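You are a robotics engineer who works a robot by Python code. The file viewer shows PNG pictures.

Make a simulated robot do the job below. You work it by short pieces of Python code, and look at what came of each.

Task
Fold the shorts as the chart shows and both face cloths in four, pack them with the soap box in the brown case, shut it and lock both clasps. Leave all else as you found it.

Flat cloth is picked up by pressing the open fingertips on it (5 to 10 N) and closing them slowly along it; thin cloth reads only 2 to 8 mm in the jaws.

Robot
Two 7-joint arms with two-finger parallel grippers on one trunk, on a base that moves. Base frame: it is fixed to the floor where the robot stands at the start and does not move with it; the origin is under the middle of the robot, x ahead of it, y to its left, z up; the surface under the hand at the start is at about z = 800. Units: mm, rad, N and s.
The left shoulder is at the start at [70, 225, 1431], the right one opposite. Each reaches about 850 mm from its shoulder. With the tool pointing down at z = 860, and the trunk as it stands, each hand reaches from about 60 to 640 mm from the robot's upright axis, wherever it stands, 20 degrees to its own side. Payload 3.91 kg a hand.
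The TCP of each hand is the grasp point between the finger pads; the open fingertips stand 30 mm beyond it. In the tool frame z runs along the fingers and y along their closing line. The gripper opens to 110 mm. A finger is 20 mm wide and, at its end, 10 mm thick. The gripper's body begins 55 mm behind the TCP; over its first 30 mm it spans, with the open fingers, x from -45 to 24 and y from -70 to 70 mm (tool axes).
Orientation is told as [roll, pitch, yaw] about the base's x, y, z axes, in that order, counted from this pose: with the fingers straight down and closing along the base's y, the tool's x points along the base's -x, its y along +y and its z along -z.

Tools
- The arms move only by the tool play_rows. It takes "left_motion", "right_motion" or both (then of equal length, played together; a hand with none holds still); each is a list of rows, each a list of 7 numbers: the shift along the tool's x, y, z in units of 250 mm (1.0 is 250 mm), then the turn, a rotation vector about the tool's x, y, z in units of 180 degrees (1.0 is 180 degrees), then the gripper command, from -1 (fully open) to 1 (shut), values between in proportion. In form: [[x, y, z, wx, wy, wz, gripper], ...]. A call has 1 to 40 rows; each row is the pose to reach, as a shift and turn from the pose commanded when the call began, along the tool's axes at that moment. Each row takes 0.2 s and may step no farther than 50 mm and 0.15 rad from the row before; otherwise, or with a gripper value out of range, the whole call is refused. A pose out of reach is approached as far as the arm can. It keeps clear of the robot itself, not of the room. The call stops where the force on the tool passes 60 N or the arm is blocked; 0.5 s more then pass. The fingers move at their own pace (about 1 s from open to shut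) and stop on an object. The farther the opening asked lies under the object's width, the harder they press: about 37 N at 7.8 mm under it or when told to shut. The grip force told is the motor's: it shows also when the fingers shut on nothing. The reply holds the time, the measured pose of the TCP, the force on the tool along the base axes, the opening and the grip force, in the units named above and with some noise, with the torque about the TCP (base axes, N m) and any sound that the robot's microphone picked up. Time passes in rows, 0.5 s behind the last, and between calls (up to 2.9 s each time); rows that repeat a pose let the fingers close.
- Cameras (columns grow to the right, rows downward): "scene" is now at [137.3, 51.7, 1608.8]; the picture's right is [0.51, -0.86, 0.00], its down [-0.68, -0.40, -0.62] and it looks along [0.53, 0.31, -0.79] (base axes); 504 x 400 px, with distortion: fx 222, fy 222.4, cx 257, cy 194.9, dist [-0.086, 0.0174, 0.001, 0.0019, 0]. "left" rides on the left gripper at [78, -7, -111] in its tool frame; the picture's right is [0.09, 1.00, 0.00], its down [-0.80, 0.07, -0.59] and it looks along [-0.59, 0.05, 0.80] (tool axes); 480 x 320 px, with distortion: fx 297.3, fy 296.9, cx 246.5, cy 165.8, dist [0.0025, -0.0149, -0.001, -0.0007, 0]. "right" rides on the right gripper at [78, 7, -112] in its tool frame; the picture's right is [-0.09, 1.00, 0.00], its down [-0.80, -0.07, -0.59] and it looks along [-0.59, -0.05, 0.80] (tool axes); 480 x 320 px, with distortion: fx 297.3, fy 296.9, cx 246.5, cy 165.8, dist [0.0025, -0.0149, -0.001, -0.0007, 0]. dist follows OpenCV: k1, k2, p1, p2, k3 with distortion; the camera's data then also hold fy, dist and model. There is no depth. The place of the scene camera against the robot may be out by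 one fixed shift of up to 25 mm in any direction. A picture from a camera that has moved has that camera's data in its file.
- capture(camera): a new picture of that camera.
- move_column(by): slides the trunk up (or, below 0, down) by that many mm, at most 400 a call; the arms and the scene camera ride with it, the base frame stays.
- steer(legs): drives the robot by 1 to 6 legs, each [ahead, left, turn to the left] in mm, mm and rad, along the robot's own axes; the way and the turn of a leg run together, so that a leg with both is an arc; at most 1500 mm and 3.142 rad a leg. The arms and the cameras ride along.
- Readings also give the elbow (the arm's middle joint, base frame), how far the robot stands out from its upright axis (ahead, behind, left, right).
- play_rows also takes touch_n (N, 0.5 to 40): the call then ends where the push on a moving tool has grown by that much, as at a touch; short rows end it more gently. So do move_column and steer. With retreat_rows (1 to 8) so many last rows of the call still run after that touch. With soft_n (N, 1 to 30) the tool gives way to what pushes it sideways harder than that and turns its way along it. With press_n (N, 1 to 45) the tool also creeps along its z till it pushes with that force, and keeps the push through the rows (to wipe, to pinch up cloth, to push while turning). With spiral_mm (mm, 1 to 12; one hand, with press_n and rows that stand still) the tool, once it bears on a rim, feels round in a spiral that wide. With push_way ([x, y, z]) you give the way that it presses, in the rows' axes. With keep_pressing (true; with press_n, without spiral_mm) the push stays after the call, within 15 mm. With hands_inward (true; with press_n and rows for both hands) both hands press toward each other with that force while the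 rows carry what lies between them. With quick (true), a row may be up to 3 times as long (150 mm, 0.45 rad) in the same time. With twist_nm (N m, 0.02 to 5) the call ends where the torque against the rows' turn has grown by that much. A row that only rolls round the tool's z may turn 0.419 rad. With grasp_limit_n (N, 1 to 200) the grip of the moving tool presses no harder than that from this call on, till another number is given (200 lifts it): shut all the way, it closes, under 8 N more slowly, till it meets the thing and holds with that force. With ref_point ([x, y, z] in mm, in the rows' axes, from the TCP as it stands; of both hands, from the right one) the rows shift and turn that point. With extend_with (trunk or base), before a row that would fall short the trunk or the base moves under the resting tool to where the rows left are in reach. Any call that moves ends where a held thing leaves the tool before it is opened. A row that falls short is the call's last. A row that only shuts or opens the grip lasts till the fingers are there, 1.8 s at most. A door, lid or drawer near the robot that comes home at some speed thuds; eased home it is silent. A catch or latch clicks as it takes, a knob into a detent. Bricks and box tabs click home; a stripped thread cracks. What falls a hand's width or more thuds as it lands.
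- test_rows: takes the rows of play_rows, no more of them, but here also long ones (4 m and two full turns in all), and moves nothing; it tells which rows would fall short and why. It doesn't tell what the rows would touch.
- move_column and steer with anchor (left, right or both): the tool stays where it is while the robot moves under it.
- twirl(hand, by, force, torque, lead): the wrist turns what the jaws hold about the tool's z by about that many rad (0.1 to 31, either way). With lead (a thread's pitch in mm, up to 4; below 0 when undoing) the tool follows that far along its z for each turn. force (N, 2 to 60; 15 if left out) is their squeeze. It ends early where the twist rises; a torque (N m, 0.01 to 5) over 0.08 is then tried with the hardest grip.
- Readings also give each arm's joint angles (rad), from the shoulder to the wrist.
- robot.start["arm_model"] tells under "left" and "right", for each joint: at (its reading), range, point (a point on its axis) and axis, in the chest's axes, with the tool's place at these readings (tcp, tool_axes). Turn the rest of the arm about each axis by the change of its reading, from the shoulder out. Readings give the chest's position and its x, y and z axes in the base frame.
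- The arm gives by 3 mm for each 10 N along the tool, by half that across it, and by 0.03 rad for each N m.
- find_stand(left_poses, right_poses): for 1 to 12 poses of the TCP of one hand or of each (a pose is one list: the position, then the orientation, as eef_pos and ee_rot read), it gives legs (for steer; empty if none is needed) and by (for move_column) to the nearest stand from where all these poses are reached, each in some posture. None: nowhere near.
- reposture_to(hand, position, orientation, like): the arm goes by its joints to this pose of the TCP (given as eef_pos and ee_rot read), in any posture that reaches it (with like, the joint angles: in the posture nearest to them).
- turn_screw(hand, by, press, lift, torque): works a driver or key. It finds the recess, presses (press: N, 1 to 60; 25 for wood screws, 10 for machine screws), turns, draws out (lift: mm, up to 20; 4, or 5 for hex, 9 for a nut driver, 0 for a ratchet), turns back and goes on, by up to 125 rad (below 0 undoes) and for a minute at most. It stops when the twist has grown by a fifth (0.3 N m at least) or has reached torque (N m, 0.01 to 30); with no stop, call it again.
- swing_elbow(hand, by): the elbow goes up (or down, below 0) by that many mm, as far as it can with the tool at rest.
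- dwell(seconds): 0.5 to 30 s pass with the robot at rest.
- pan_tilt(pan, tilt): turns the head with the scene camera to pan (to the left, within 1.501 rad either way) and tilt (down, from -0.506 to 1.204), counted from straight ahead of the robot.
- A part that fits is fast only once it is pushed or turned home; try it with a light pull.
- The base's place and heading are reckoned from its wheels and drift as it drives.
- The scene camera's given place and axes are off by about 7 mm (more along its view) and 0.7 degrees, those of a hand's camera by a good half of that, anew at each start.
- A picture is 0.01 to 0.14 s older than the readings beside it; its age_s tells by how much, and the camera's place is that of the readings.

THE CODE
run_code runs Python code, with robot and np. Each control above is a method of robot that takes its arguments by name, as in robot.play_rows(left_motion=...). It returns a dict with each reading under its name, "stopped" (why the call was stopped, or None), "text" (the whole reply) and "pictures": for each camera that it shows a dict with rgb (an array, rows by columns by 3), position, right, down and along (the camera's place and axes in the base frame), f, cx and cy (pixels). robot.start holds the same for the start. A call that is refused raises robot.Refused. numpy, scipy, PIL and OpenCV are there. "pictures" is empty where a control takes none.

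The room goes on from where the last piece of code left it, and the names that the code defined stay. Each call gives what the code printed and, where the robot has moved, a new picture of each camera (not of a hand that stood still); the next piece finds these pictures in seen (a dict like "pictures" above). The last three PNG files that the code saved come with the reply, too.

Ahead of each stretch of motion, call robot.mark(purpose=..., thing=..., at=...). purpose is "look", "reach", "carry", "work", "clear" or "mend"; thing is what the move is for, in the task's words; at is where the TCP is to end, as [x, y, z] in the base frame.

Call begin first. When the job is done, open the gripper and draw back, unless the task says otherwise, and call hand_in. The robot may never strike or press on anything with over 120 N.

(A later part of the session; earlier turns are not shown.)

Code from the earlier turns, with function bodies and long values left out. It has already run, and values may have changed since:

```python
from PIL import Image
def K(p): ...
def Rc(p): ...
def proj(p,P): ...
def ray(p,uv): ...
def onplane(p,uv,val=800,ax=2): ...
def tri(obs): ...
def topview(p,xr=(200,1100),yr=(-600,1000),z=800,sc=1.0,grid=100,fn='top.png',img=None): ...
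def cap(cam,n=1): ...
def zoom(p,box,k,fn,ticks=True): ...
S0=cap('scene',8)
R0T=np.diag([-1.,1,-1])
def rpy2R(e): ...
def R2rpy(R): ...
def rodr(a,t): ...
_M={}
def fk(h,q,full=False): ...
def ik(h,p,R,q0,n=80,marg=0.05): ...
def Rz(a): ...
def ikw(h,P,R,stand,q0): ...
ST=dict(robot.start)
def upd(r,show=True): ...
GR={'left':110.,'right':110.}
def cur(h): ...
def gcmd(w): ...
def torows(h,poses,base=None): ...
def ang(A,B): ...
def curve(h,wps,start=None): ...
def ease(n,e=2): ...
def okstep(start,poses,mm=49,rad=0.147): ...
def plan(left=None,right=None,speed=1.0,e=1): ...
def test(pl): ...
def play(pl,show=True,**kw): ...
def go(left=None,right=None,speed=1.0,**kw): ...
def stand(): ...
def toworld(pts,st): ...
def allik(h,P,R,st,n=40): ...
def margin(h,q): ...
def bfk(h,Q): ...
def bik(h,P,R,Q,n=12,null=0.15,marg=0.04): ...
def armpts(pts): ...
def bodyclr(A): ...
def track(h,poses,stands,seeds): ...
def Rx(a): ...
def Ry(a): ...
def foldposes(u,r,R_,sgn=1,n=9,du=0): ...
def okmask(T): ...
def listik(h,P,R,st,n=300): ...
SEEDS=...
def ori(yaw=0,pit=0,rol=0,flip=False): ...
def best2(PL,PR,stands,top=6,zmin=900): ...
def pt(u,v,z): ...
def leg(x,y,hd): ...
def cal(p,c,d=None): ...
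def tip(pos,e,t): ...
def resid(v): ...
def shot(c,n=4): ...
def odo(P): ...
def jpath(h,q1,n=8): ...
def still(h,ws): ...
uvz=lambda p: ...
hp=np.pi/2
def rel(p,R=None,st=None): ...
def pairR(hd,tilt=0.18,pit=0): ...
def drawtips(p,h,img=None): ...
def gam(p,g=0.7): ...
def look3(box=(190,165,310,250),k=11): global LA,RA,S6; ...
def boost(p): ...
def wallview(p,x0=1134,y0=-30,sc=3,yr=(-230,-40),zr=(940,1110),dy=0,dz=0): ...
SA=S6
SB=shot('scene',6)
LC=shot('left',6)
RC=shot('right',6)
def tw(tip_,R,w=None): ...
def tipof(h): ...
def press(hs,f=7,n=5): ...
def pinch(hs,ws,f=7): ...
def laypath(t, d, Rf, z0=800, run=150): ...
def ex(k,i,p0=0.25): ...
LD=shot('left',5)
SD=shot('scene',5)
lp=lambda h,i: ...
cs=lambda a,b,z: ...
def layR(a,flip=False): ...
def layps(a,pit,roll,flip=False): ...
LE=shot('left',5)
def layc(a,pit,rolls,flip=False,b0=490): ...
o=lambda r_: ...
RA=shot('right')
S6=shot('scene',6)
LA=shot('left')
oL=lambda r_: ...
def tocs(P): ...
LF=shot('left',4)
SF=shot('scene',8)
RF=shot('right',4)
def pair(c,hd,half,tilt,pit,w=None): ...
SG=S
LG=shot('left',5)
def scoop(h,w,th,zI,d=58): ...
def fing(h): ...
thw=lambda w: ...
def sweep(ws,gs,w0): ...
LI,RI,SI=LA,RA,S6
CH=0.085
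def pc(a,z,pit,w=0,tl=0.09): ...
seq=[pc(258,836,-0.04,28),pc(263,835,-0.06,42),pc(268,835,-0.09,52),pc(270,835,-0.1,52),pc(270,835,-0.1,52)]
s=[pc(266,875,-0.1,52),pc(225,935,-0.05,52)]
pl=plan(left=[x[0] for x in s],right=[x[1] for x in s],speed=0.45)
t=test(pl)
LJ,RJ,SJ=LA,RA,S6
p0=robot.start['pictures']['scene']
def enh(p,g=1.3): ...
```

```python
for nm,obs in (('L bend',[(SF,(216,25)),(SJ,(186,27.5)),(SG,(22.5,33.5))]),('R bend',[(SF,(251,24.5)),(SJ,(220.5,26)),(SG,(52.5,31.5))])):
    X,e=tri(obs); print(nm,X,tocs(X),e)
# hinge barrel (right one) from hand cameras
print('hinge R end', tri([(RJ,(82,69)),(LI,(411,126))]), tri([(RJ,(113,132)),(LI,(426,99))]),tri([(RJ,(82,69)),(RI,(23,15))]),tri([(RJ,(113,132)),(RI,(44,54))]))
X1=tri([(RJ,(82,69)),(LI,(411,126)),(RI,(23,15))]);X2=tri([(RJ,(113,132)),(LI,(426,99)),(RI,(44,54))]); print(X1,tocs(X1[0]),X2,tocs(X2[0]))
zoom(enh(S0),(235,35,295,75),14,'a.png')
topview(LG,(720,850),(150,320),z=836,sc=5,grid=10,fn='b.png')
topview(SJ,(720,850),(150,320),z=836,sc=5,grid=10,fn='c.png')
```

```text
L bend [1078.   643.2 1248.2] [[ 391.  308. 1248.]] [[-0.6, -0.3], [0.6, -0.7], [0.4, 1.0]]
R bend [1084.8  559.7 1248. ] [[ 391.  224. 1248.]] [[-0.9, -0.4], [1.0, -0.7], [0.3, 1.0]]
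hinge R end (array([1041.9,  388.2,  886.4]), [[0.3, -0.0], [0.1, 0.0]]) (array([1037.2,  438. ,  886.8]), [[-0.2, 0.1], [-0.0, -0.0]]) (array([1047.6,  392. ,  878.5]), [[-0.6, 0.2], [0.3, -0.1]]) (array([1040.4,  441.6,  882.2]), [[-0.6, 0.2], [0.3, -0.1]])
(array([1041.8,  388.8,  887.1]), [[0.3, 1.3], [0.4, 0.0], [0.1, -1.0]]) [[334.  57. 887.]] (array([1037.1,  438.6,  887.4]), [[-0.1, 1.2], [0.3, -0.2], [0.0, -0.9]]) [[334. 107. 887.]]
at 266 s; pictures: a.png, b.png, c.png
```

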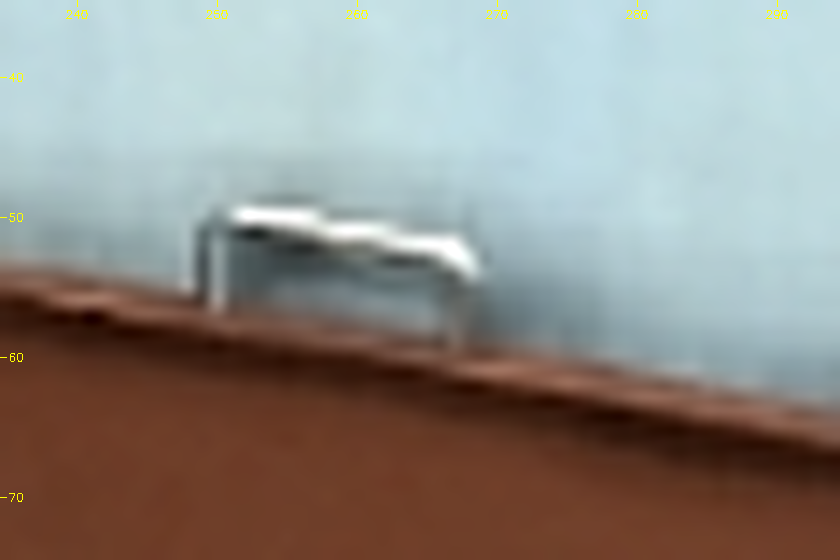

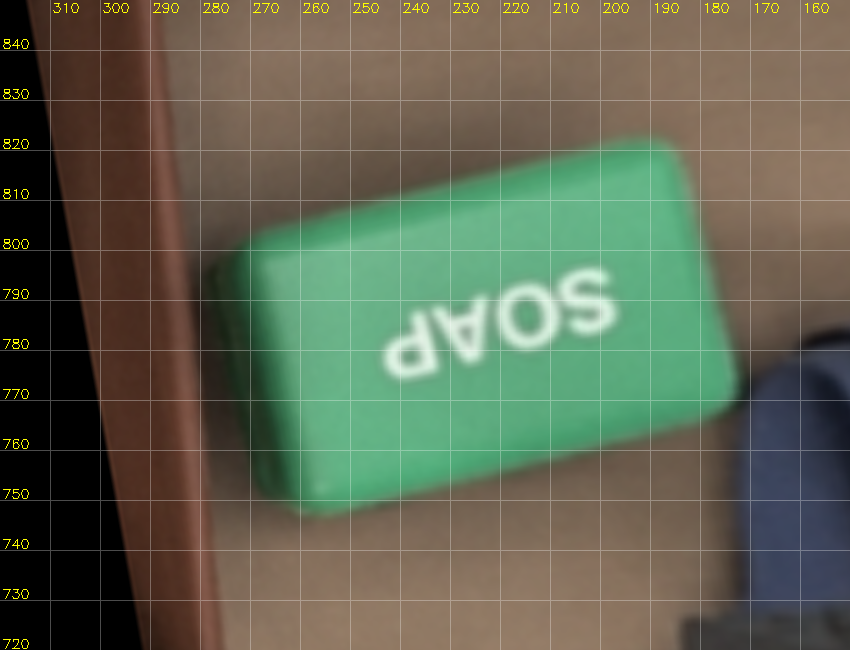

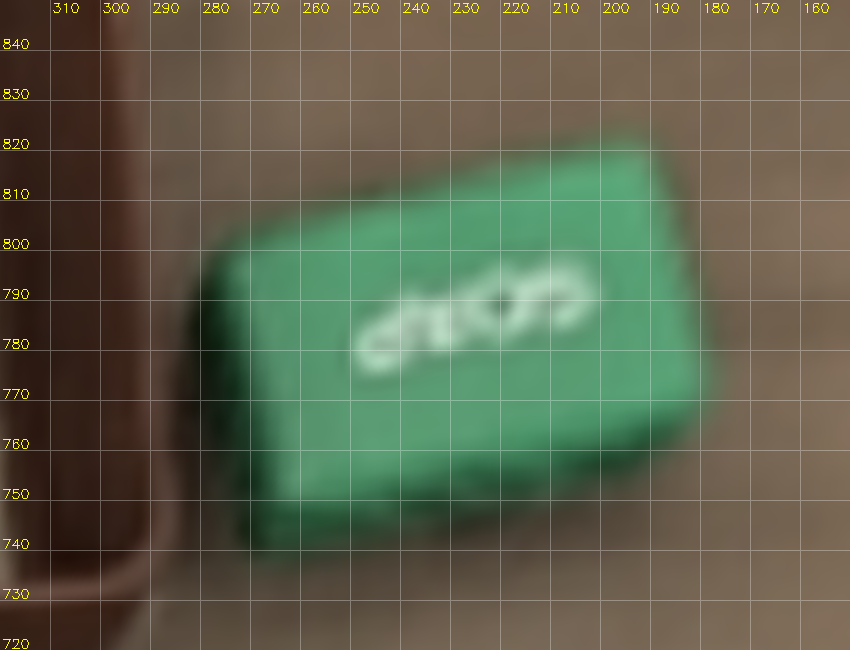

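```python
CU=np.array([np.cos(CH),np.sin(CH),0]); CV=np.array([-np.sin(CH),np.cos(CH),0])
print(tocs(np.array([[1041.8,388.8,887.1],[1078,643.2,1248.2],[1084.8,559.7,1248]])))
HA,HZ,HR,HB=334.,887.,365.5,265.
def barp(th): return cs(HA-HR*np.cos(th),HB,HZ+HR*np.sin(th))
def lidpose(th,pit,yw=0,depth=12,w=None):
    R=Rz(CH)@Ry(pit)@Rx(yw)@Rz(-hp)@R0T
    return tw(barp(th)+R[:,2]*depth,R,w)
def score1(h,poses,stands,top=5):
    T=track(h,poses,stands,SEEDS); res=[]
    for i,s_ in enumerate(stands):
        best=None
        for a in np.where(T['err'][i].max(1)<1)[0]:
            c=T['clr'][i,a].min(); m=T['marg'][i,a].min(); ze=T['pts'][i,a][:,2,2].min()
            sc=min(c-45,m*300,ze-950)
            if best is None or sc>best[0]: best=(sc,c,m,ze,T['q'][i,a])
        if best: res.append((best,s_))
    res.sort(key=lambda r:-r[0][0])
    for b,s_ in res[:top]: print('  ',s_.tolist(),'sc %.0f c %.0f m %.2f ze %.0f'%b[:4],b[4][0].round(1),b[4][-1].round(1))
    return res
print(np.array(SEEDS).round(1)); print(_M['left']['rg'])
stands=np.array([(x,y,0.085,z) for x in (200,240,280,345) for y in (430,500) for z in (1291,1380)])
for p0,p1 in((-1.1,-0.6),(-1.1,-0.8),(-0.9,-0.6)):
    for yw in (0,-0.3):
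        ths=np.radians(np.linspace(99,1,9)); PL=[lidpose(t,p,yw) for t,p in zip(ths,np.linspace(p0,p1,9))]
        print(p0,p1,yw); score1('left',PL,stands,4)
```

```text
[[ 335.   56.  887.]
 [ 392.  306. 1248.]
 [ 392.  222. 1248.]]
[[ 1.6  0.7 -2.   1.5 -1.1  0.1  2.3]
 [ 1.6  0.7 -2.   1.5 -1.1  0.1 -0.8]
 [ 0.6  1.2 -1.2  1.6 -1.  -0.3  1.2]
 [ 0.6  1.2 -1.2  1.6 -1.  -0.3 -1.8]
 [ 0.5  0.3 -0.3  1.3  0.3 -1.6 -0.3]
 [ 0.5  0.3 -0.3  1.3  0.3 -1.6  2.6]]
[[-1.15192  2.96706]
 [-0.40143  2.56563]
 [-2.56563  2.56563]
 [ 0.03491  2.51327]
 [-1.46608  1.46608]
 [-2.00713  2.00713]
 [-3.00197  3.00197]]
-1.1 -0.6 0
   [240.0, 430.0, 0.085, 1380.0] sc 69 c 114 m 0.29 ze 1314 [ 1.8  0.2 -2.   0.9 -0.5 -0.3  0.7] [ 1.4  0.5 -2.3  1.9 -0.6 -1.   1.2]
   [240.0, 430.0, 0.085, 1291.0] sc 63 c 108 m 0.22 ze 1306 [ 1.9  0.2 -2.   0.8 -0.7 -0.2  0.7] [ 1.7  0.4 -2.3  2.1 -0.9 -0.8  1.6]
   [280.0, 430.0, 0.085, 1380.0] sc 56 c 105 m 0.19 ze 1106 [ 1.   0.2 -0.7  1.2 -0.2 -1.  -0.7] [ 0.8  0.8 -1.8  2.  -0.1 -1.2  0.3]
   [240.0, 500.0, 0.085, 1380.0] sc 55 c 100 m 0.40 ze 1122 [ 1.3  0.1 -1.   0.8 -0.3 -0.8 -0.3] [ 0.8  0.5 -1.6  1.8 -0.5 -1.2  0.5]
-1.1 -0.6 -0.3
   [240.0, 430.0, 0.085, 1380.0] sc 85 c 136 m 0.28 ze 1223 [ 1.4  0.4 -1.2  0.9 -0.5 -0.3 -0.1] [ 0.6  0.9 -1.5  1.9 -0.1 -0.7  0. ]
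   [240.0, 500.0, 0.085, 1380.0] sc 77 c 122 m 0.34 ze 1239 [ 1.5  0.2 -1.5  0.8 -0.5 -0.3  0.2] [ 1.   0.7 -1.9  1.9 -0.1 -0.8  0.4]
   [240.0, 500.0, 0.085, 1291.0] sc 69 c 118 m 0.23 ze 1210 [ 1.7  0.2 -1.5  0.8 -0.6 -0.2  0.3] [ 1.2  0.7 -1.9  2.1 -0.5 -0.9  0.7]
   [200.0, 430.0, 0.085, 1380.0] sc 63 c 108 m 0.40 ze 1291 [ 1.7  0.1 -2.   0.5 -0.3  0.1  0.6] [ 1.2  0.8 -2.1  1.8 -0.1 -0.6  0.5]
-1.1 -0.8 0
   [240.0, 430.0, 0.085, 1380.0] sc 63 c 108 m 0.28 ze 1145 [ 1.1  0.2 -0.7  0.9 -0.2 -0.8 -0.7] [ 1.1  0.6 -2.3  1.9  0.3 -1.2  0.3]
   [240.0, 500.0, 0.085, 1380.0] sc 55 c 100 m 0.39 ze 1164 [ 1.3  0.1 -1.   0.8 -0.3 -0.8 -0.3] [ 1.1  0.4 -2.1  1.8 -0.3 -1.3  0.9]
   [240.0, 430.0, 0.085, 1291.0] sc 54 c 108 m 0.18 ze 1300 [ 1.9  0.2 -2.   0.8 -0.7 -0.2  0.7] [ 1.6  0.3 -2.4  2.1 -1.  -1.1  1.8]
   [200.0, 430.0, 0.085, 1380.0] sc 51 c 96 m 0.40 ze 1171 [ 1.4  0.  -0.9  0.5 -0.3 -0.6 -0.5] [ 1.   0.7 -2.   1.8  0.2 -1.1  0.2]
-1.1 -0.8 -0.3
   [240.0, 430.0, 0.085, 1380.0] sc 75 c 123 m 0.25 ze 1211 [ 1.4  0.4 -1.2  0.9 -0.5 -0.3 -0.1] [ 0.5  0.9 -1.6  1.9  0.4 -0.7 -0.3]
   [240.0, 500.0, 0.085, 1380.0] sc 64 c 109 m 0.31 ze 1233 [ 1.5  0.2 -1.5  0.8 -0.5 -0.3  0.2] [ 1.   0.6 -2.2  1.9  0.5 -0.9  0. ]
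   [200.0, 430.0, 0.085, 1380.0] sc 63 c 108 m 0.37 ze 1266 [ 1.7  0.1 -2.   0.5 -0.3  0.1  0.6] [ 1.1  0.8 -2.2  1.8  0.4 -0.7  0.1]
   [200.0, 430.0, 0.085, 1291.0] sc 58 c 103 m 0.22 ze 1233 [ 1.8  0.1 -2.1  0.4 -0.4  0.2  0.6] [ 1.3  0.9 -2.2  2.1  0.1 -0.8  0.3]
-0.9 -0.6 0
   [280.0, 430.0, 0.085, 1380.0] sc 56 c 109 m 0.19 ze 1322 [ 1.9  0.2 -2.   0.9 -0.8 -0.2  0.8] [ 1.4  0.4 -2.4  2.  -0.7 -1.   1.4]
   [240.0, 430.0, 0.085, 1380.0] sc 49 c 94 m 0.28 ze 1317 [ 1.8  0.  -2.   0.6 -0.7 -0.   0.7] [ 1.4  0.5 -2.3  1.9 -0.6 -1.   1.2]
   [280.0, 500.0, 0.085, 1380.0] sc 47 c 92 m 0.21 ze 1323 [ 1.8  0.  -2.   0.8 -0.8 -0.2  0.9] [ 1.4  0.  -2.4  1.8 -1.  -0.9  1.8]
   [240.0, 500.0, 0.085, 1380.0] sc 35 c 80 m 0.30 ze 1112 [ 1.3 -0.1 -0.6  0.6 -0.3 -1.  -0.8] [ 0.7  0.6 -1.6  1.8 -0.3 -1.3  0.2]
-0.9 -0.6 -0.3
   [240.0, 430.0, 0.085, 1380.0] sc 74 c 119 m 0.29 ze 1258 [ 1.6  0.2 -1.5  0.6 -0.7 -0.   0.2] [ 0.9  0.9 -1.9  1.9 -0.  -0.7  0.2]
   [280.0, 500.0, 0.085, 1380.0] sc 64 c 109 m 0.24 ze 1257 [ 1.6  0.3 -1.5  0.9 -0.7 -0.2  0.4] [ 1.1  0.7 -2.2  2.   0.1 -0.9  0.4]
   [240.0, 500.0, 0.085, 1380.0] sc 56 c 101 m 0.36 ze 1251 [ 1.6  0.1 -1.5  0.5 -0.7 -0.1  0.3] [ 1.   0.7 -2.   1.9 -0.1 -0.8  0.4]
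   [280.0, 430.0, 0.085, 1380.0] sc 54 c 117 m 0.18 ze 1212 [ 1.3  0.3 -0.9  0.9 -0.9 -0.5 -0.1] [ 0.4  1.  -1.4  2.   0.  -0.7 -0.1]
at 266 s; pictures: none, as the robot has not moved
```

```python
def mont(items,fn,cols=2):
    ims=[]
    for p,box,k in items:
        zoom(p,box,k,'t.png'); ims.append(np.array(Image.open('t.png')))
    H=max(i.shape[0] for i in ims); W=max(i.shape[1] for i in ims)
    ims=[np.pad(i,((0,H-i.shape[0]+4),(0,W-i.shape[1]+4),(0,0))) for i in ims]
    while len(ims)%cols: ims.append(np.zeros_like(ims[0]))
    Image.fromarray(np.vstack([np.hstack(ims[i:i+cols]) for i in range(0,len(ims),cols)])).save(fn)
    import os; os.remove('t.png')
def around(p,P,r=45):
    u,v=proj(p,np.array(P,float)); H,W=p['rgb'].shape[:2]
    x0=int(np.clip(u-r,0,W-2*r)); y0=int(np.clip(v-r,0,H-2*r)); return (x0,y0,x0+2*r,y0+2*r),(u,v)
for nm,P in(('R',cs(-35,75,865)),('L',cs(-35,457,865))):
    its=[]
    for n in ['S0','L0','R0','L1','S1','R1','L2','R2','LB','SA','SB','LC','RC','LD','SD','SE','LE','LF','SF','RF','SG','LG','RG','LI','RI','SJ']:
        p=globals()[n]; d=P-np.array(p['position']); 
        if d@np.array(p['along'])<=0: continue
        u,v=proj(p,P); H,W=p['rgb'].shape[:2]
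        if 0<u<W and 0<v<(H if n[0]=='S' else 215) and d@np.array(p['along'])/np.linalg.norm(d)>0.6: print(nm,n,np.round(p['position']),round(u),round(v),round(np.linalg.norm(d)))
```

```text
R S0 [ 137.   52. 1609.] 255 187 972
R S1 [ 138.   51. 1608.] 254 187 971
R SA [ 314.  -42. 1457.] 140 192 808
R SB [ 280.  518. 1457.] 312 192 724
R RC [ 566.  202. 1054.] 123 147 278
R SD [ 215.  638. 1457.] 347 178 793
R SE [ 212.  639. 1458.] 346 178 794
R SF [ 475.  479. 1457.] 304 253 632
R RF [ 828.  322. 1121.] 206 172 305
R SG [ 487.  -20. 1457.] 126 243 736
R LI [ 742.  613. 1303.] 187 85 502
R SJ [ 490.  426. 1456.] 283 256 620
L S0 [ 137.   52. 1609.] 184 161 1142
L S1 [ 138.   51. 1608.] 184 161 1141
L SA [ 314.  -42. 1457.] 37 194 1046
L SB [ 280.  518. 1457.] 192 195 733
L LC [ 510.  821. 1054.] 435 43 238
L LD [ 534.  875. 1041.] 327 119 236
L SD [ 215.  638. 1457.] 232 180 738
L SE [ 212.  639. 1458.] 232 180 740
L LE [ 381.  864. 1007.] 368 82 313
L LF [ 738.  880. 1142.] 118 41 318
L SF [ 475.  479. 1457.] 166 251 674
L SG [ 487.  -20. 1457.] 11 243 989
L RI [ 773.  284. 1302.] 302 193 658
L SJ [ 490.  426. 1456.] 144 256 694
at 266 s; pictures: none, as the robot has not moved
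```

```python
mont([(RC,(60,95,190,195),5),(RF,(150,125,280,225),5),(LD,(260,65,390,165),5),(LE,(305,35,435,135),5),(LC,(350,0,480,100),5),(LF,(55,0,185,100),5)],'a.png')
mont([(SB,(292,175,332,210),14),(SD,(327,160,367,195),14),(SA,(120,175,160,210),14),(SG,(106,225,146,260),14)],'b.png')
```

```text
at 266 s; pictures: a.png, b.png
```

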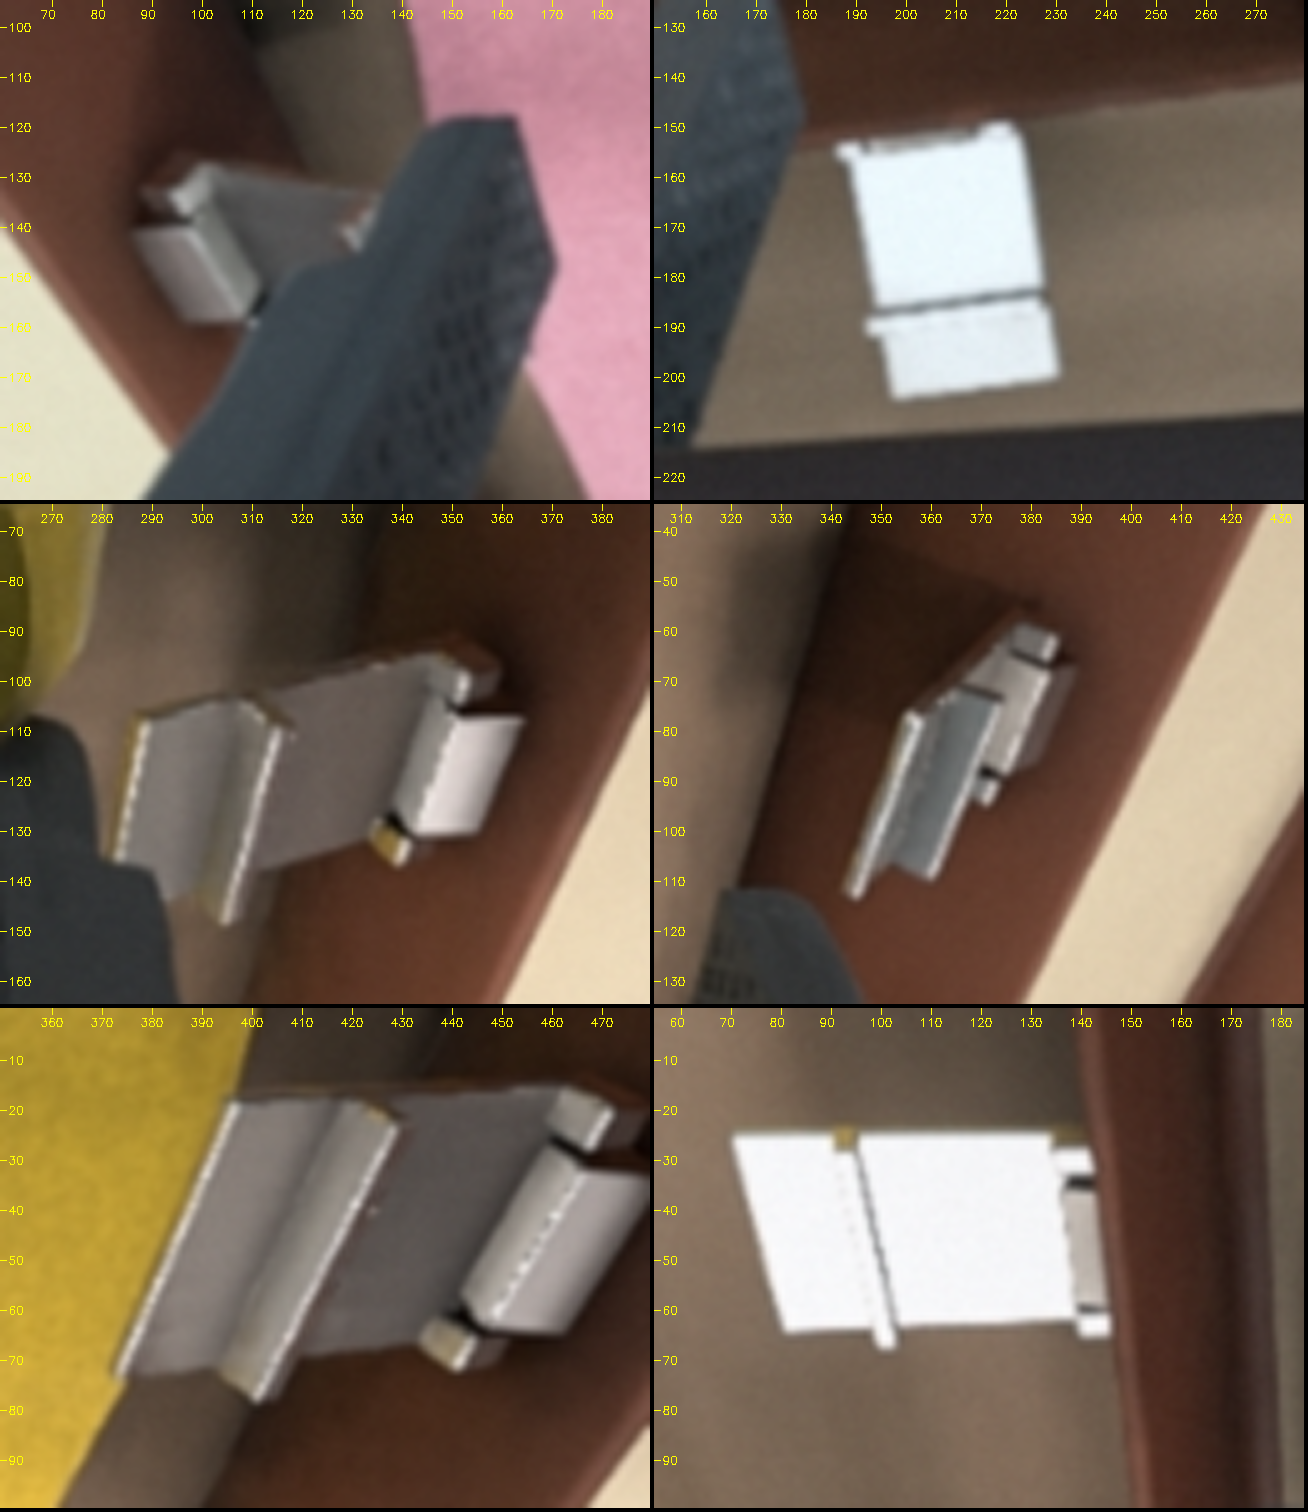

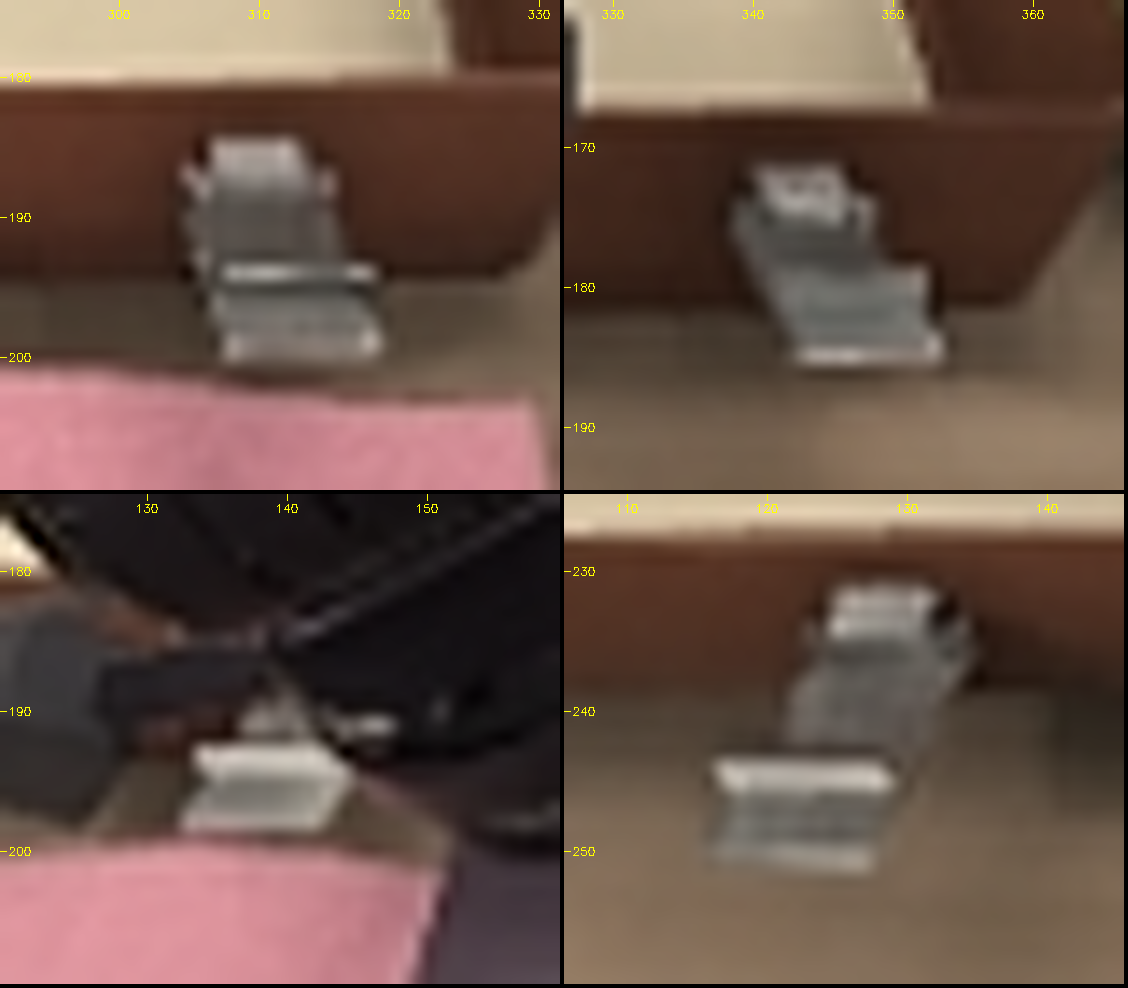

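```python
F={'tip+y':[(LC,(396.5,18.5)),(LD,(288,107.5)),(LE,(356.5,77)),(LF,(71,25))],
'tip-y':[(LC,(373,73)),(LE,(344.5,113)),(LF,(81,64.5))],
'rib+y':[(LC,(427,23)),(LD,(316,111)),(LE,(373,74)),(LF,(93,26))],
'rib-y':[(LC,(402,78)),(LD,(305,148)),(LE,(360,110)),(LF,(101,68))],
'ribbase+y':[(LC,(420,18)),(LD,(307,103.5)),(LE,(365,71))],
'lug+y front top':[(LC,(466,19)),(LD,(350,97)),(LE,(381,60))],
'block wall+y':[(LD,(364,107)),(LE,(388,67))],
'block wall-y':[(LD,(355,130)),(LC,(462,64)),(LE,(378,88))],
'block front+y':[(LC,(467,31)),(LD,(351,106.5)),(LE,(383.5,67))],
'block front-y':[(LC,(449,63)),(LD,(343,130))]}
for k,o in F.items():
    X,e=tri(o); X2=tri([x for x in o if x[0] is not LF])[0]; print(k,tocs(X)[0],tocs(X2)[0],e)
F={'tip-y':[(RF,(230.5,200)),(LI,(164,97)),(SJ,(289,265))],'tip+y':[(RF,(197.5,204)),(LI,(162,76.5))],'rib+y':[(RF,(192,189.5)),(LI,(174.5,77))],'lug+y':[(RF,(188,155)),(LI,(196,76))]}
for k,o in F.items():
    X,e=tri(o); print('R',k,tocs(X)[0],e)
# keeper on lid, lid top edge
for k,o in {'keeper R top':[(SF,(310.5,34.5)),(SJ,(282,34.5)),(SG,(109.5,36))],'lid corner R':[(SF,(343,42)),(SJ,(316,42)),(SG,(145,41))]}.items():
    X,e=tri(o); print(k,tocs(X)[0],e)
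mont([(enh(SF),(295,22,355,62),9),(enh(SJ),(267,22,327,62),9),(enh(SG),(95,22,155,62),9),(enh(S0),(285,45,345,85),9)],'a.png')
```

```text
tip+y [-70. 472. 873.] [-70. 473. 873.] [[0.5, -0.1], [0.6, 1.4], [-1.0, 2.1], [-0.1, -3.0]]
tip-y [-69. 436. 874.] [-70. 438. 875.] [[0.9, 1.3], [-0.6, 1.7], [-0.0, -2.4]]
rib+y [-51. 472. 875.] [-52. 472. 876.] [[2.8, -0.0], [-0.3, -0.8], [-1.3, 1.4], [-0.5, -0.6]]
rib-y [-50. 436. 876.] [-51. 438. 877.] [[0.5, 0.6], [0.5, 1.9], [-1.0, 0.6], [-0.0, -2.5]]
ribbase+y [-55. 473. 870.] [-55. 473. 870.] [[0.4, -2.3], [0.9, 0.5], [-0.6, 1.1]]
lug+y front top [-20. 472. 860.] [-20. 472. 860.] [[2.3, -1.9], [-0.3, 0.5], [-0.9, 0.9]]
block wall+y [ -7. 466. 863.] [ -7. 466. 863.] [[-0.1, 0.5], [0.0, -0.4]]
block wall-y [ -6. 442. 861.] [ -6. 442. 861.] [[-0.4, 0.5], [-0.3, 0.8], [0.2, -1.0]]
block front+y [-19. 467. 865.] [-19. 467. 865.] [[1.6, -2.1], [0.2, 0.5], [-0.8, 1.1]]
block front-y [-16. 443. 861.] [-16. 443. 861.] [[-0.4, -0.3], [0.4, 0.2]]
R tip-y [-66.  58. 878.] [[-3.1, 1.7], [2.1, -0.3], [1.5, 0.9]]
R tip+y [-70.  91. 873.] [[0.7, 1.0], [0.7, -0.4]]
R rib+y [-51.  92. 873.] [[0.6, 1.0], [0.7, -0.4]]
R lug+y [-19.  90. 858.] [[1.1, 1.8], [1.2, -0.5]]
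keeper R top [ 391.   76. 1227.] [[-0.6, -0.5], [0.8, -0.6], [0.2, 1.0]]
lid corner R [ 397.  -12. 1208.] [[-0.6, 0.1], [0.7, -0.5], [0.0, 0.4]]
at 266 s; pictures: a.png
```

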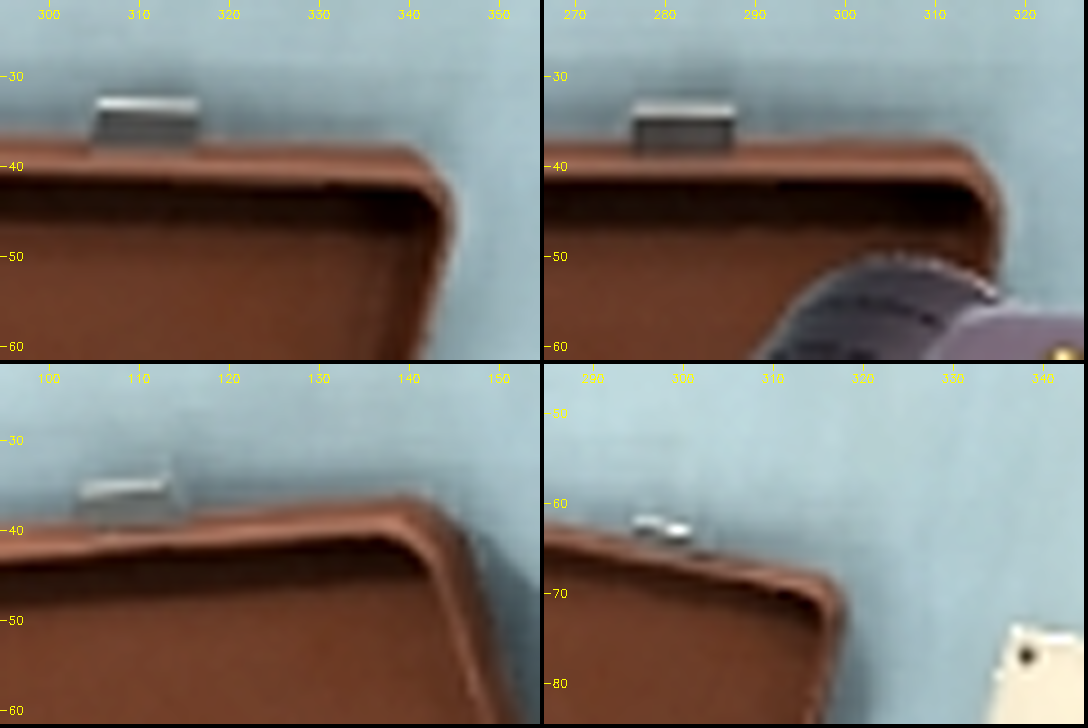

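```python
stands=np.array([(x,y,0.085,z) for x in (200,225,250,275) for y in (430,470,510) for z in (1291,1350,1400)])
def sc_all(h,poses,qref=None):
    T=track(h,poses,stands,SEEDS[:4]); out=[]
    for i in range(len(stands)):
        b=-99
        for a in np.where(T['err'][i].max(1)<1)[0]:
            b=max(b,min(T['clr'][i,a].min()-45,T['marg'][i,a].min()*300,T['pts'][i,a][:,2,2].min()-1000))
        out.append(b)
    return np.array(out)
ths=np.radians(np.linspace(99,1,9))
res={}
res['lid']=sc_all('left',[lidpose(t,p,-0.15) for t,p in zip(ths,np.linspace(-1.1,-0.65,9))])
res['soap']=sc_all('right',[tw((785,224,z),ori(0.235,0,0,True)) for z in (920,815)]+[tw(cs(38,110,z),ori(CH,0,0,True)) for z in (930,820)])
for nm,h,b,sg in(('cR','right',75,1),('cL','left',455,-1)):
    for yw in (0,0.35):
        res[nm+'f%.1f'%yw]=sc_all(h,[tw(cs(a,b,z),ori(CH+sg*yw,-0.85,0,True)) for a,z in((-100,870),(-62,850),(-50,890),(-22,905))])
        res[nm+'s%.1f'%yw]=sc_all(h,[tw(cs(a,b,z),Rz(CH+sg*yw)@Ry(-0.85)@Rz(sg*hp)@R0T) for a,z in((-100,870),(-62,850),(-50,890),(-22,905))])
print(list(res))
for i,s_ in enumerate(stands): print(s_[[0,1,3]],[int(v[i]) for v in res.values()])
```

```text
['lid', 'soap', 'cRf0.0', 'cRs0.0', 'cRf0.3', 'cRs0.3', 'cLf0.0', 'cLs0.0', 'cLf0.3', 'cLs0.3']
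[ 200.  430. 1291.] [49, 66, 24, 24, 35, 35, 87, 87, 105, 105]
[ 200.  430. 1350.] [59, 55, 29, 36, 55, 54, 129, 129, 162, 162]
[ 200.  430. 1400.] [59, 37, 53, 61, 82, 82, 153, 153, 171, 171]
[ 200.  470. 1291.] [34, 68, 12, 12, 45, 45, 80, 80, 91, 91]
[ 200.  470. 1350.] [47, 72, 41, 40, 66, 66, 96, 96, 146, 146]
[ 200.  470. 1400.] [47, 58, 77, 76, 100, 100, 125, 125, 166, 167]
[ 200.  510. 1291.] [16, 67, 25, 25, 70, 70, 46, 46, 82, 82]
[ 200.  510. 1350.] [35, 77, 50, 50, 87, 87, 67, 67, 112, 112]
[ 200.  510. 1400.] [32, 74, 89, 89, 117, 117, 101, 101, 138, 138]
[ 225.  430. 1291.] [65, 70, 0, 0, 10, 10, 77, 77, 94, 94]
[ 225.  430. 1350.] [79, 63, 28, 26, 39, 39, 123, 123, 152, 152]
[ 225.  430. 1400.] [79, 51, 45, 53, 76, 76, 148, 148, 173, 173]
[ 225.  470. 1291.] [56, 69, -3, -3, 24, 24, 71, 71, 80, 80]
[ 225.  470. 1350.] [68, 77, 20, 29, 50, 50, 88, 88, 139, 139]
[ 225.  470. 1400.] [68, 68, 64, 64, 89, 89, 118, 118, 162, 162]
[ 225.  510. 1291.] [43, 68, 3, 3, 54, 54, 33, 34, 71, 71]
[ 225.  510. 1350.] [54, 78, 35, 35, 73, 73, 56, 56, 104, 104]
[ 225.  510. 1400.] [56, 83, 79, 77, 106, 106, 94, 94, 131, 131]
[ 250.  430. 1291.] [40, 70, -24, -24, -14, -14, 68, 68, 85, 85]
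[ 250.  430. 1350.] [63, 69, 22, 22, 26, 26, 120, 120, 143, 143]
[ 250.  430. 1400.] [84, 58, 35, 37, 65, 65, 145, 145, 175, 175]
[ 250.  470. 1291.] [53, 69, -27, -27, 7, 7, 62, 62, 70, 70]
[ 250.  470. 1350.] [69, 76, 9, 9, 38, 38, 84, 84, 129, 129]
[ 250.  470. 1400.] [81, 75, 52, 51, 81, 81, 115, 115, 160, 160]
[ 250.  510. 1291.] [56, 68, -13, -13, 43, 43, 27, 27, 61, 61]
[ 250.  510. 1350.] [60, 77, 26, 26, 64, 64, 52, 52, 100, 100]
[ 250.  510. 1400.] [70, 90, 68, 66, 99, 99, 89, 89, 128, 128]
[ 275.  430. 1291.] [17, 70, -39, -39, -36, -36, 57, 57, 78, 78]
[ 275.  430. 1350.] [42, 74, 4, 4, 20, 20, 112, 112, 131, 131]
[ 275.  430. 1400.] [59, 65, 27, 18, 56, 55, 140, 140, 176, 176]
[ 275.  470. 1291.] [33, 69, -39, -39, -1, -1, 50, 50, 62, 62]
[ 275.  470. 1350.] [50, 75, 0, 0, 32, 32, 83, 83, 117, 117]
[ 275.  470. 1400.] [56, 81, 41, 39, 71, 71, 108, 108, 156, 156]
[ 275.  510. 1291.] [52, 67, -17, -17, 38, 38, 28, 28, 52, 52]
[ 275.  510. 1350.] [52, 76, 19, 19, 60, 60, 48, 48, 100, 100]
[ 275.  510. 1400.] [52, 90, 57, 56, 89, 89, 80, 80, 122, 122]
at 266 s; pictures: none, as the robot has not moved
```

```python
robot.mark(purpose="reach",thing="soap box",at=[785,224,845])
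upd(robot.move_column(by=108),False)
upd(robot.steer(legs=[leg(236,488,0.085)]))
SK=shot('scene',8); LK=shot('left',4); RK=shot('right',4)
zoom(enh(SK),(110,0,380,260),4,'a.png')
topview(SK,(720,850),(150,320),z=833,sc=4,grid=10,fn='b.png')
```

```text
t 269.6 stopped: None | base [239.6, 487.1, 0.082] chest z 1398.9
   left [808.4, 617.3, 1073.5] [0.056, -0.094, -1.487] F [-0.7, 3.0, 0.4] w 51.8 0.1 elb [574.0, 811.0, 1432.0]
   right [822.0, 458.4, 1074.6] [-0.052, -0.093, 1.658] F [-0.6, 1.1, 0.4] w 52.3 0.1 elb [623.0, 227.0, 1432.0]
   > stops so far: 1
at 270 s; pictures: scene, right, left, a.png, b.png
```

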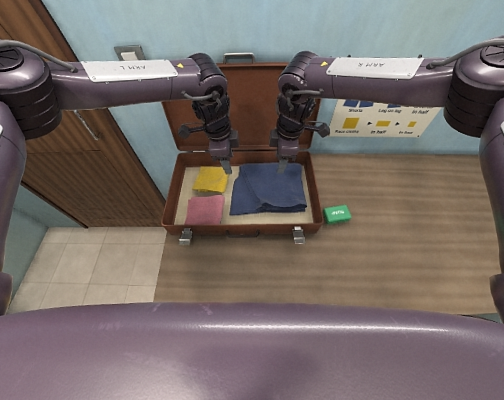

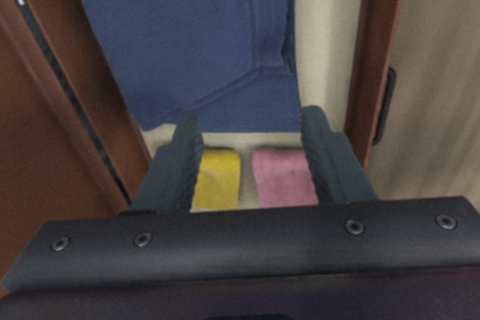

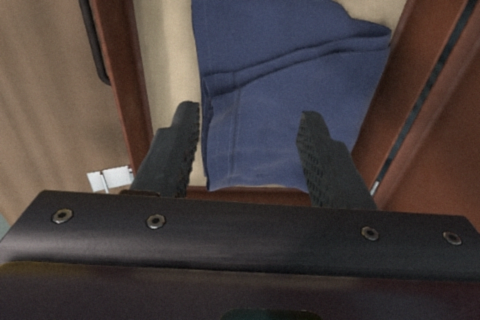

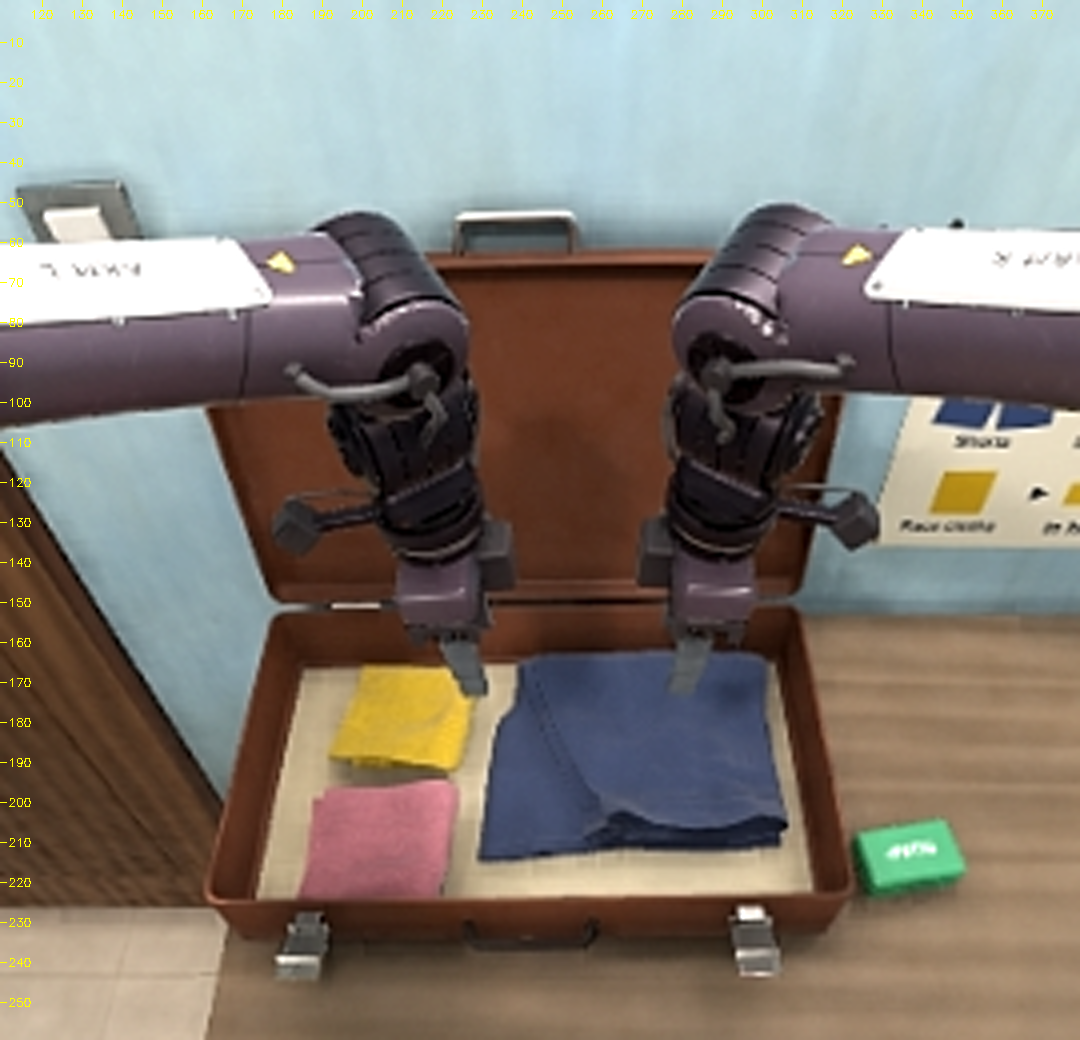

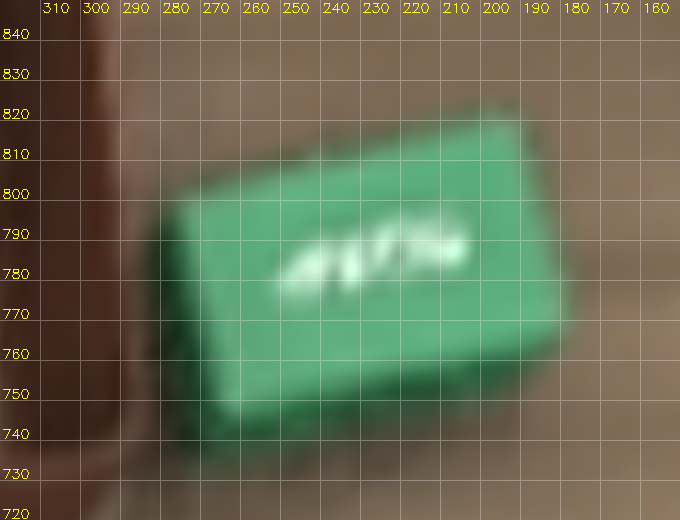

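```python
topview(LK,(660,1060),(290,700),z=815,sc=2.2,grid=50,fn='a.png',img=gam(LK))
Rs=ori(0.235,0,0,True)
wr=[tw((795,300,1000),ori(np.pi*0.83,0,0),95),tw((785,226,915),Rs,108)]
pl=plan(right=wr,speed=0.85); t=test(pl)
if 'every row is in reach' in t['text']:
    play(pl)
    RM=shot('right',4)
    zoom(RM,(0,0,480,220),2,'b.png'); topview(RM,(720,850),(150,320),z=833,sc=5,grid=10,fn='c.png')
```

```text
test(14 rows): every row is in reach
t 273.5 stopped: None | base [239.8, 487.0, 0.082] chest z 1398.3
   left [810.2, 614.6, 1072.8] [0.054, -0.093, -1.487] F [1.6, 2.7, -0.9] w 51.8 0.0 elb [574.0, 810.0, 1432.0]
   right [786.8, 225.2, 944.1] [-0.002, -0.005, -2.904] F [-0.9, 0.1, 1.0] w 107.4 0.0 elb [580.0, 108.0, 1378.0]
   > right joints allow a turn about the tool's z of: [4.363, -2.094]
   > stops so far: 1
at 274 s; pictures: scene, right, a.png, b.png, c.png
```

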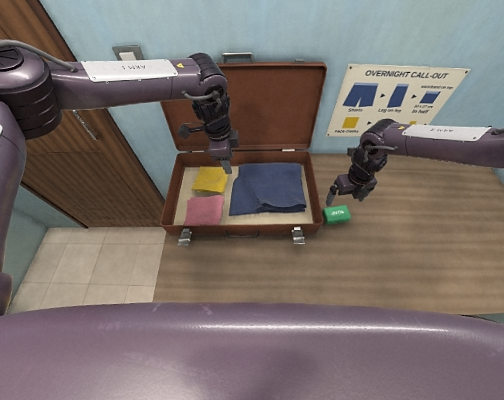

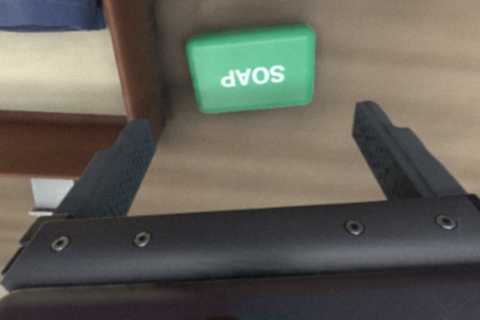

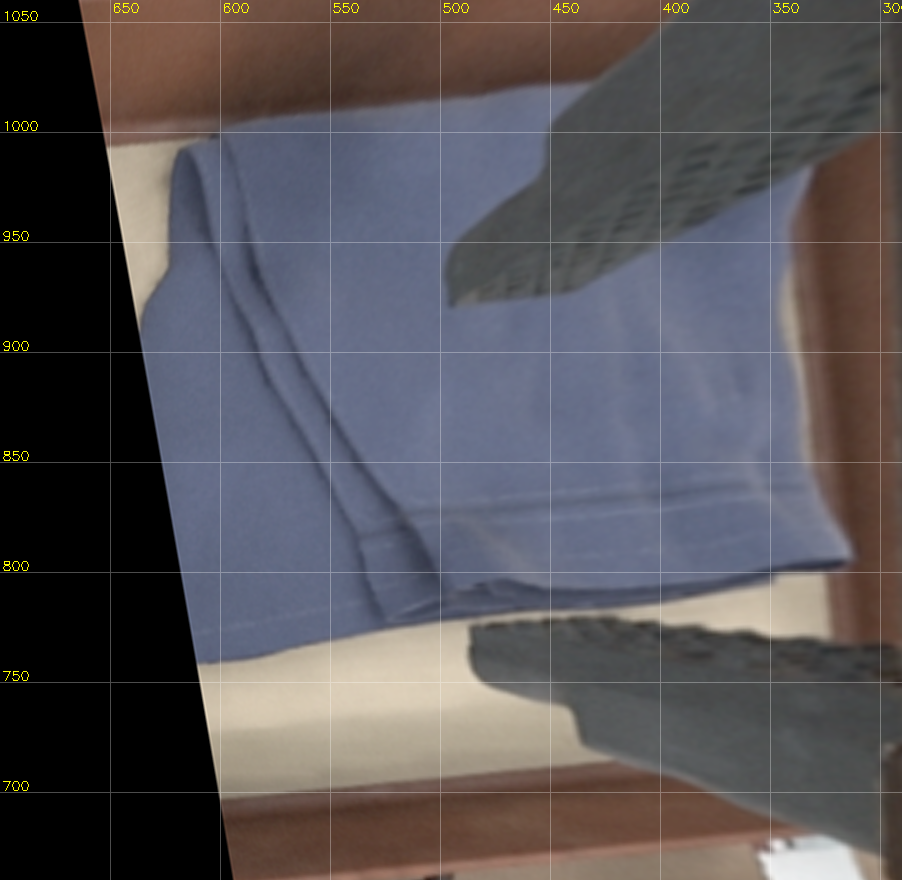

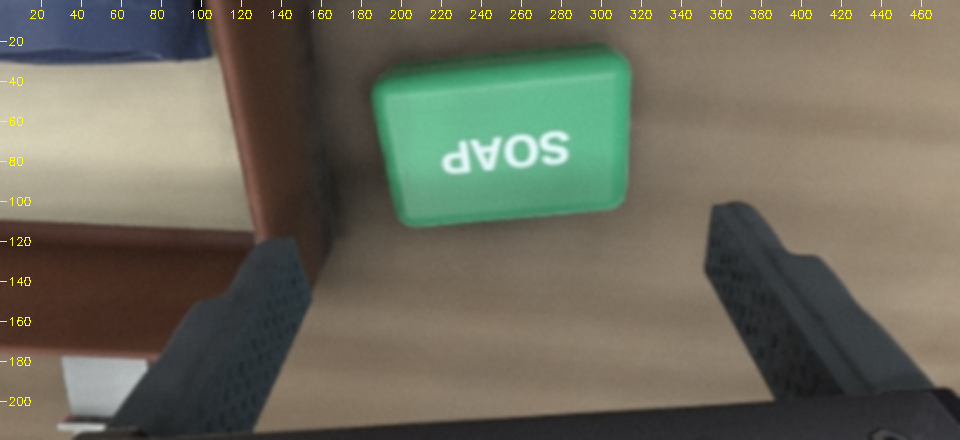

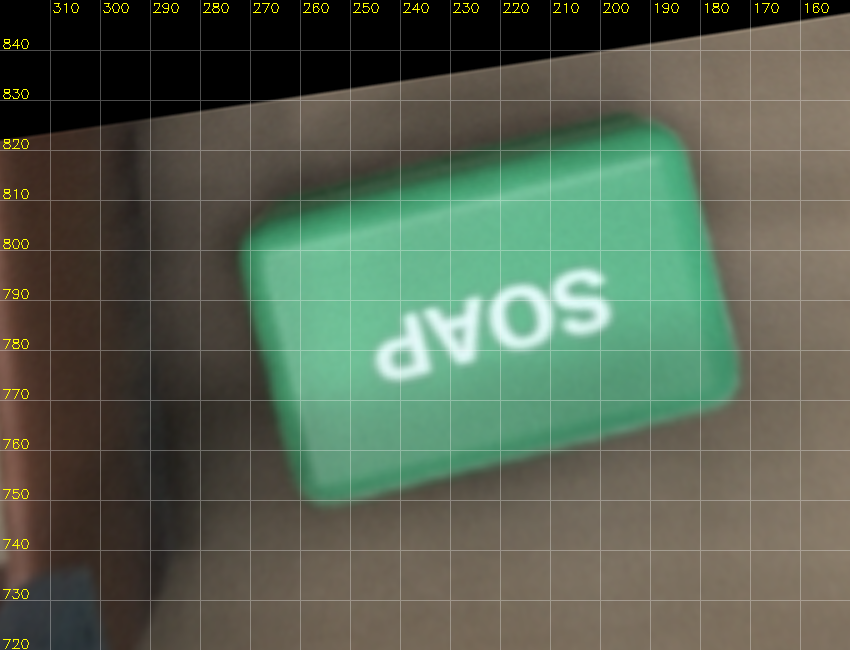

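```python
print('hem',tocs(onplane(RM,[(5,30),(50,30),(103,28)],808)).tolist(),'floor edge',tocs(onplane(RM,[(5,110),(120,113)],805)).tolist(),'rim',tocs(onplane(RM,[(5,175),(70,177)],889)).tolist())
Rs=ori(0.243,0,0,True)
go(right=[tw((786,222.5,880),Rs,105),tw((786,222,814),Rs,104)],speed=0.55)
r=upd(robot.play_rows(right_motion=still('right',[0]),grasp_limit_n=12)); GR['right']=0
```

```text
hem [[80.0, 104.0, 808.0], [82.0, 68.0, 808.0], [86.0, 27.0, 808.0]] floor edge [[8.0, 135.0, 805.0], [12.0, 29.0, 805.0]] rim [[2.0, 84.0, 889.0], [3.0, 37.0, 889.0]]
t 275.1 stopped: None | base [239.8, 487.0, 0.082] chest z 1398.8
   left [810.0, 614.7, 1072.8] [0.054, -0.093, -1.487] F [-0.5, 2.0, -0.7] w 51.8 0.1 elb [574.0, 810.0, 1432.0]
   right [786.0, 222.3, 843.8] [-0.002, 0.003, -2.904] F [0.3, -0.3, 1.7] w 104.3 0.1 elb [585.0, 144.0, 1308.0]
   > right joints allow a turn about the tool's z of: [6.283, -2.094]
   > stops so far: 1
t 276.7 stopped: None | base [239.8, 487.0, 0.082] chest z 1398.8
   left [810.2, 614.7, 1072.8] [0.054, -0.093, -1.487] F [-0.5, 2.0, -0.7] w 51.8 0.0 elb [575.0, 810.0, 1432.0]
   right [786.2, 222.1, 843.9] [0.002, 0.005, -2.904] F [-0.3, 0.9, 2.1] w 94.7 11.0 elb [585.0, 144.0, 1308.0]
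   > right joints allow a turn about the tool's z of: [6.283, -2.094]
   > stops so far: 1
at 277 s; pictures: scene, right
```

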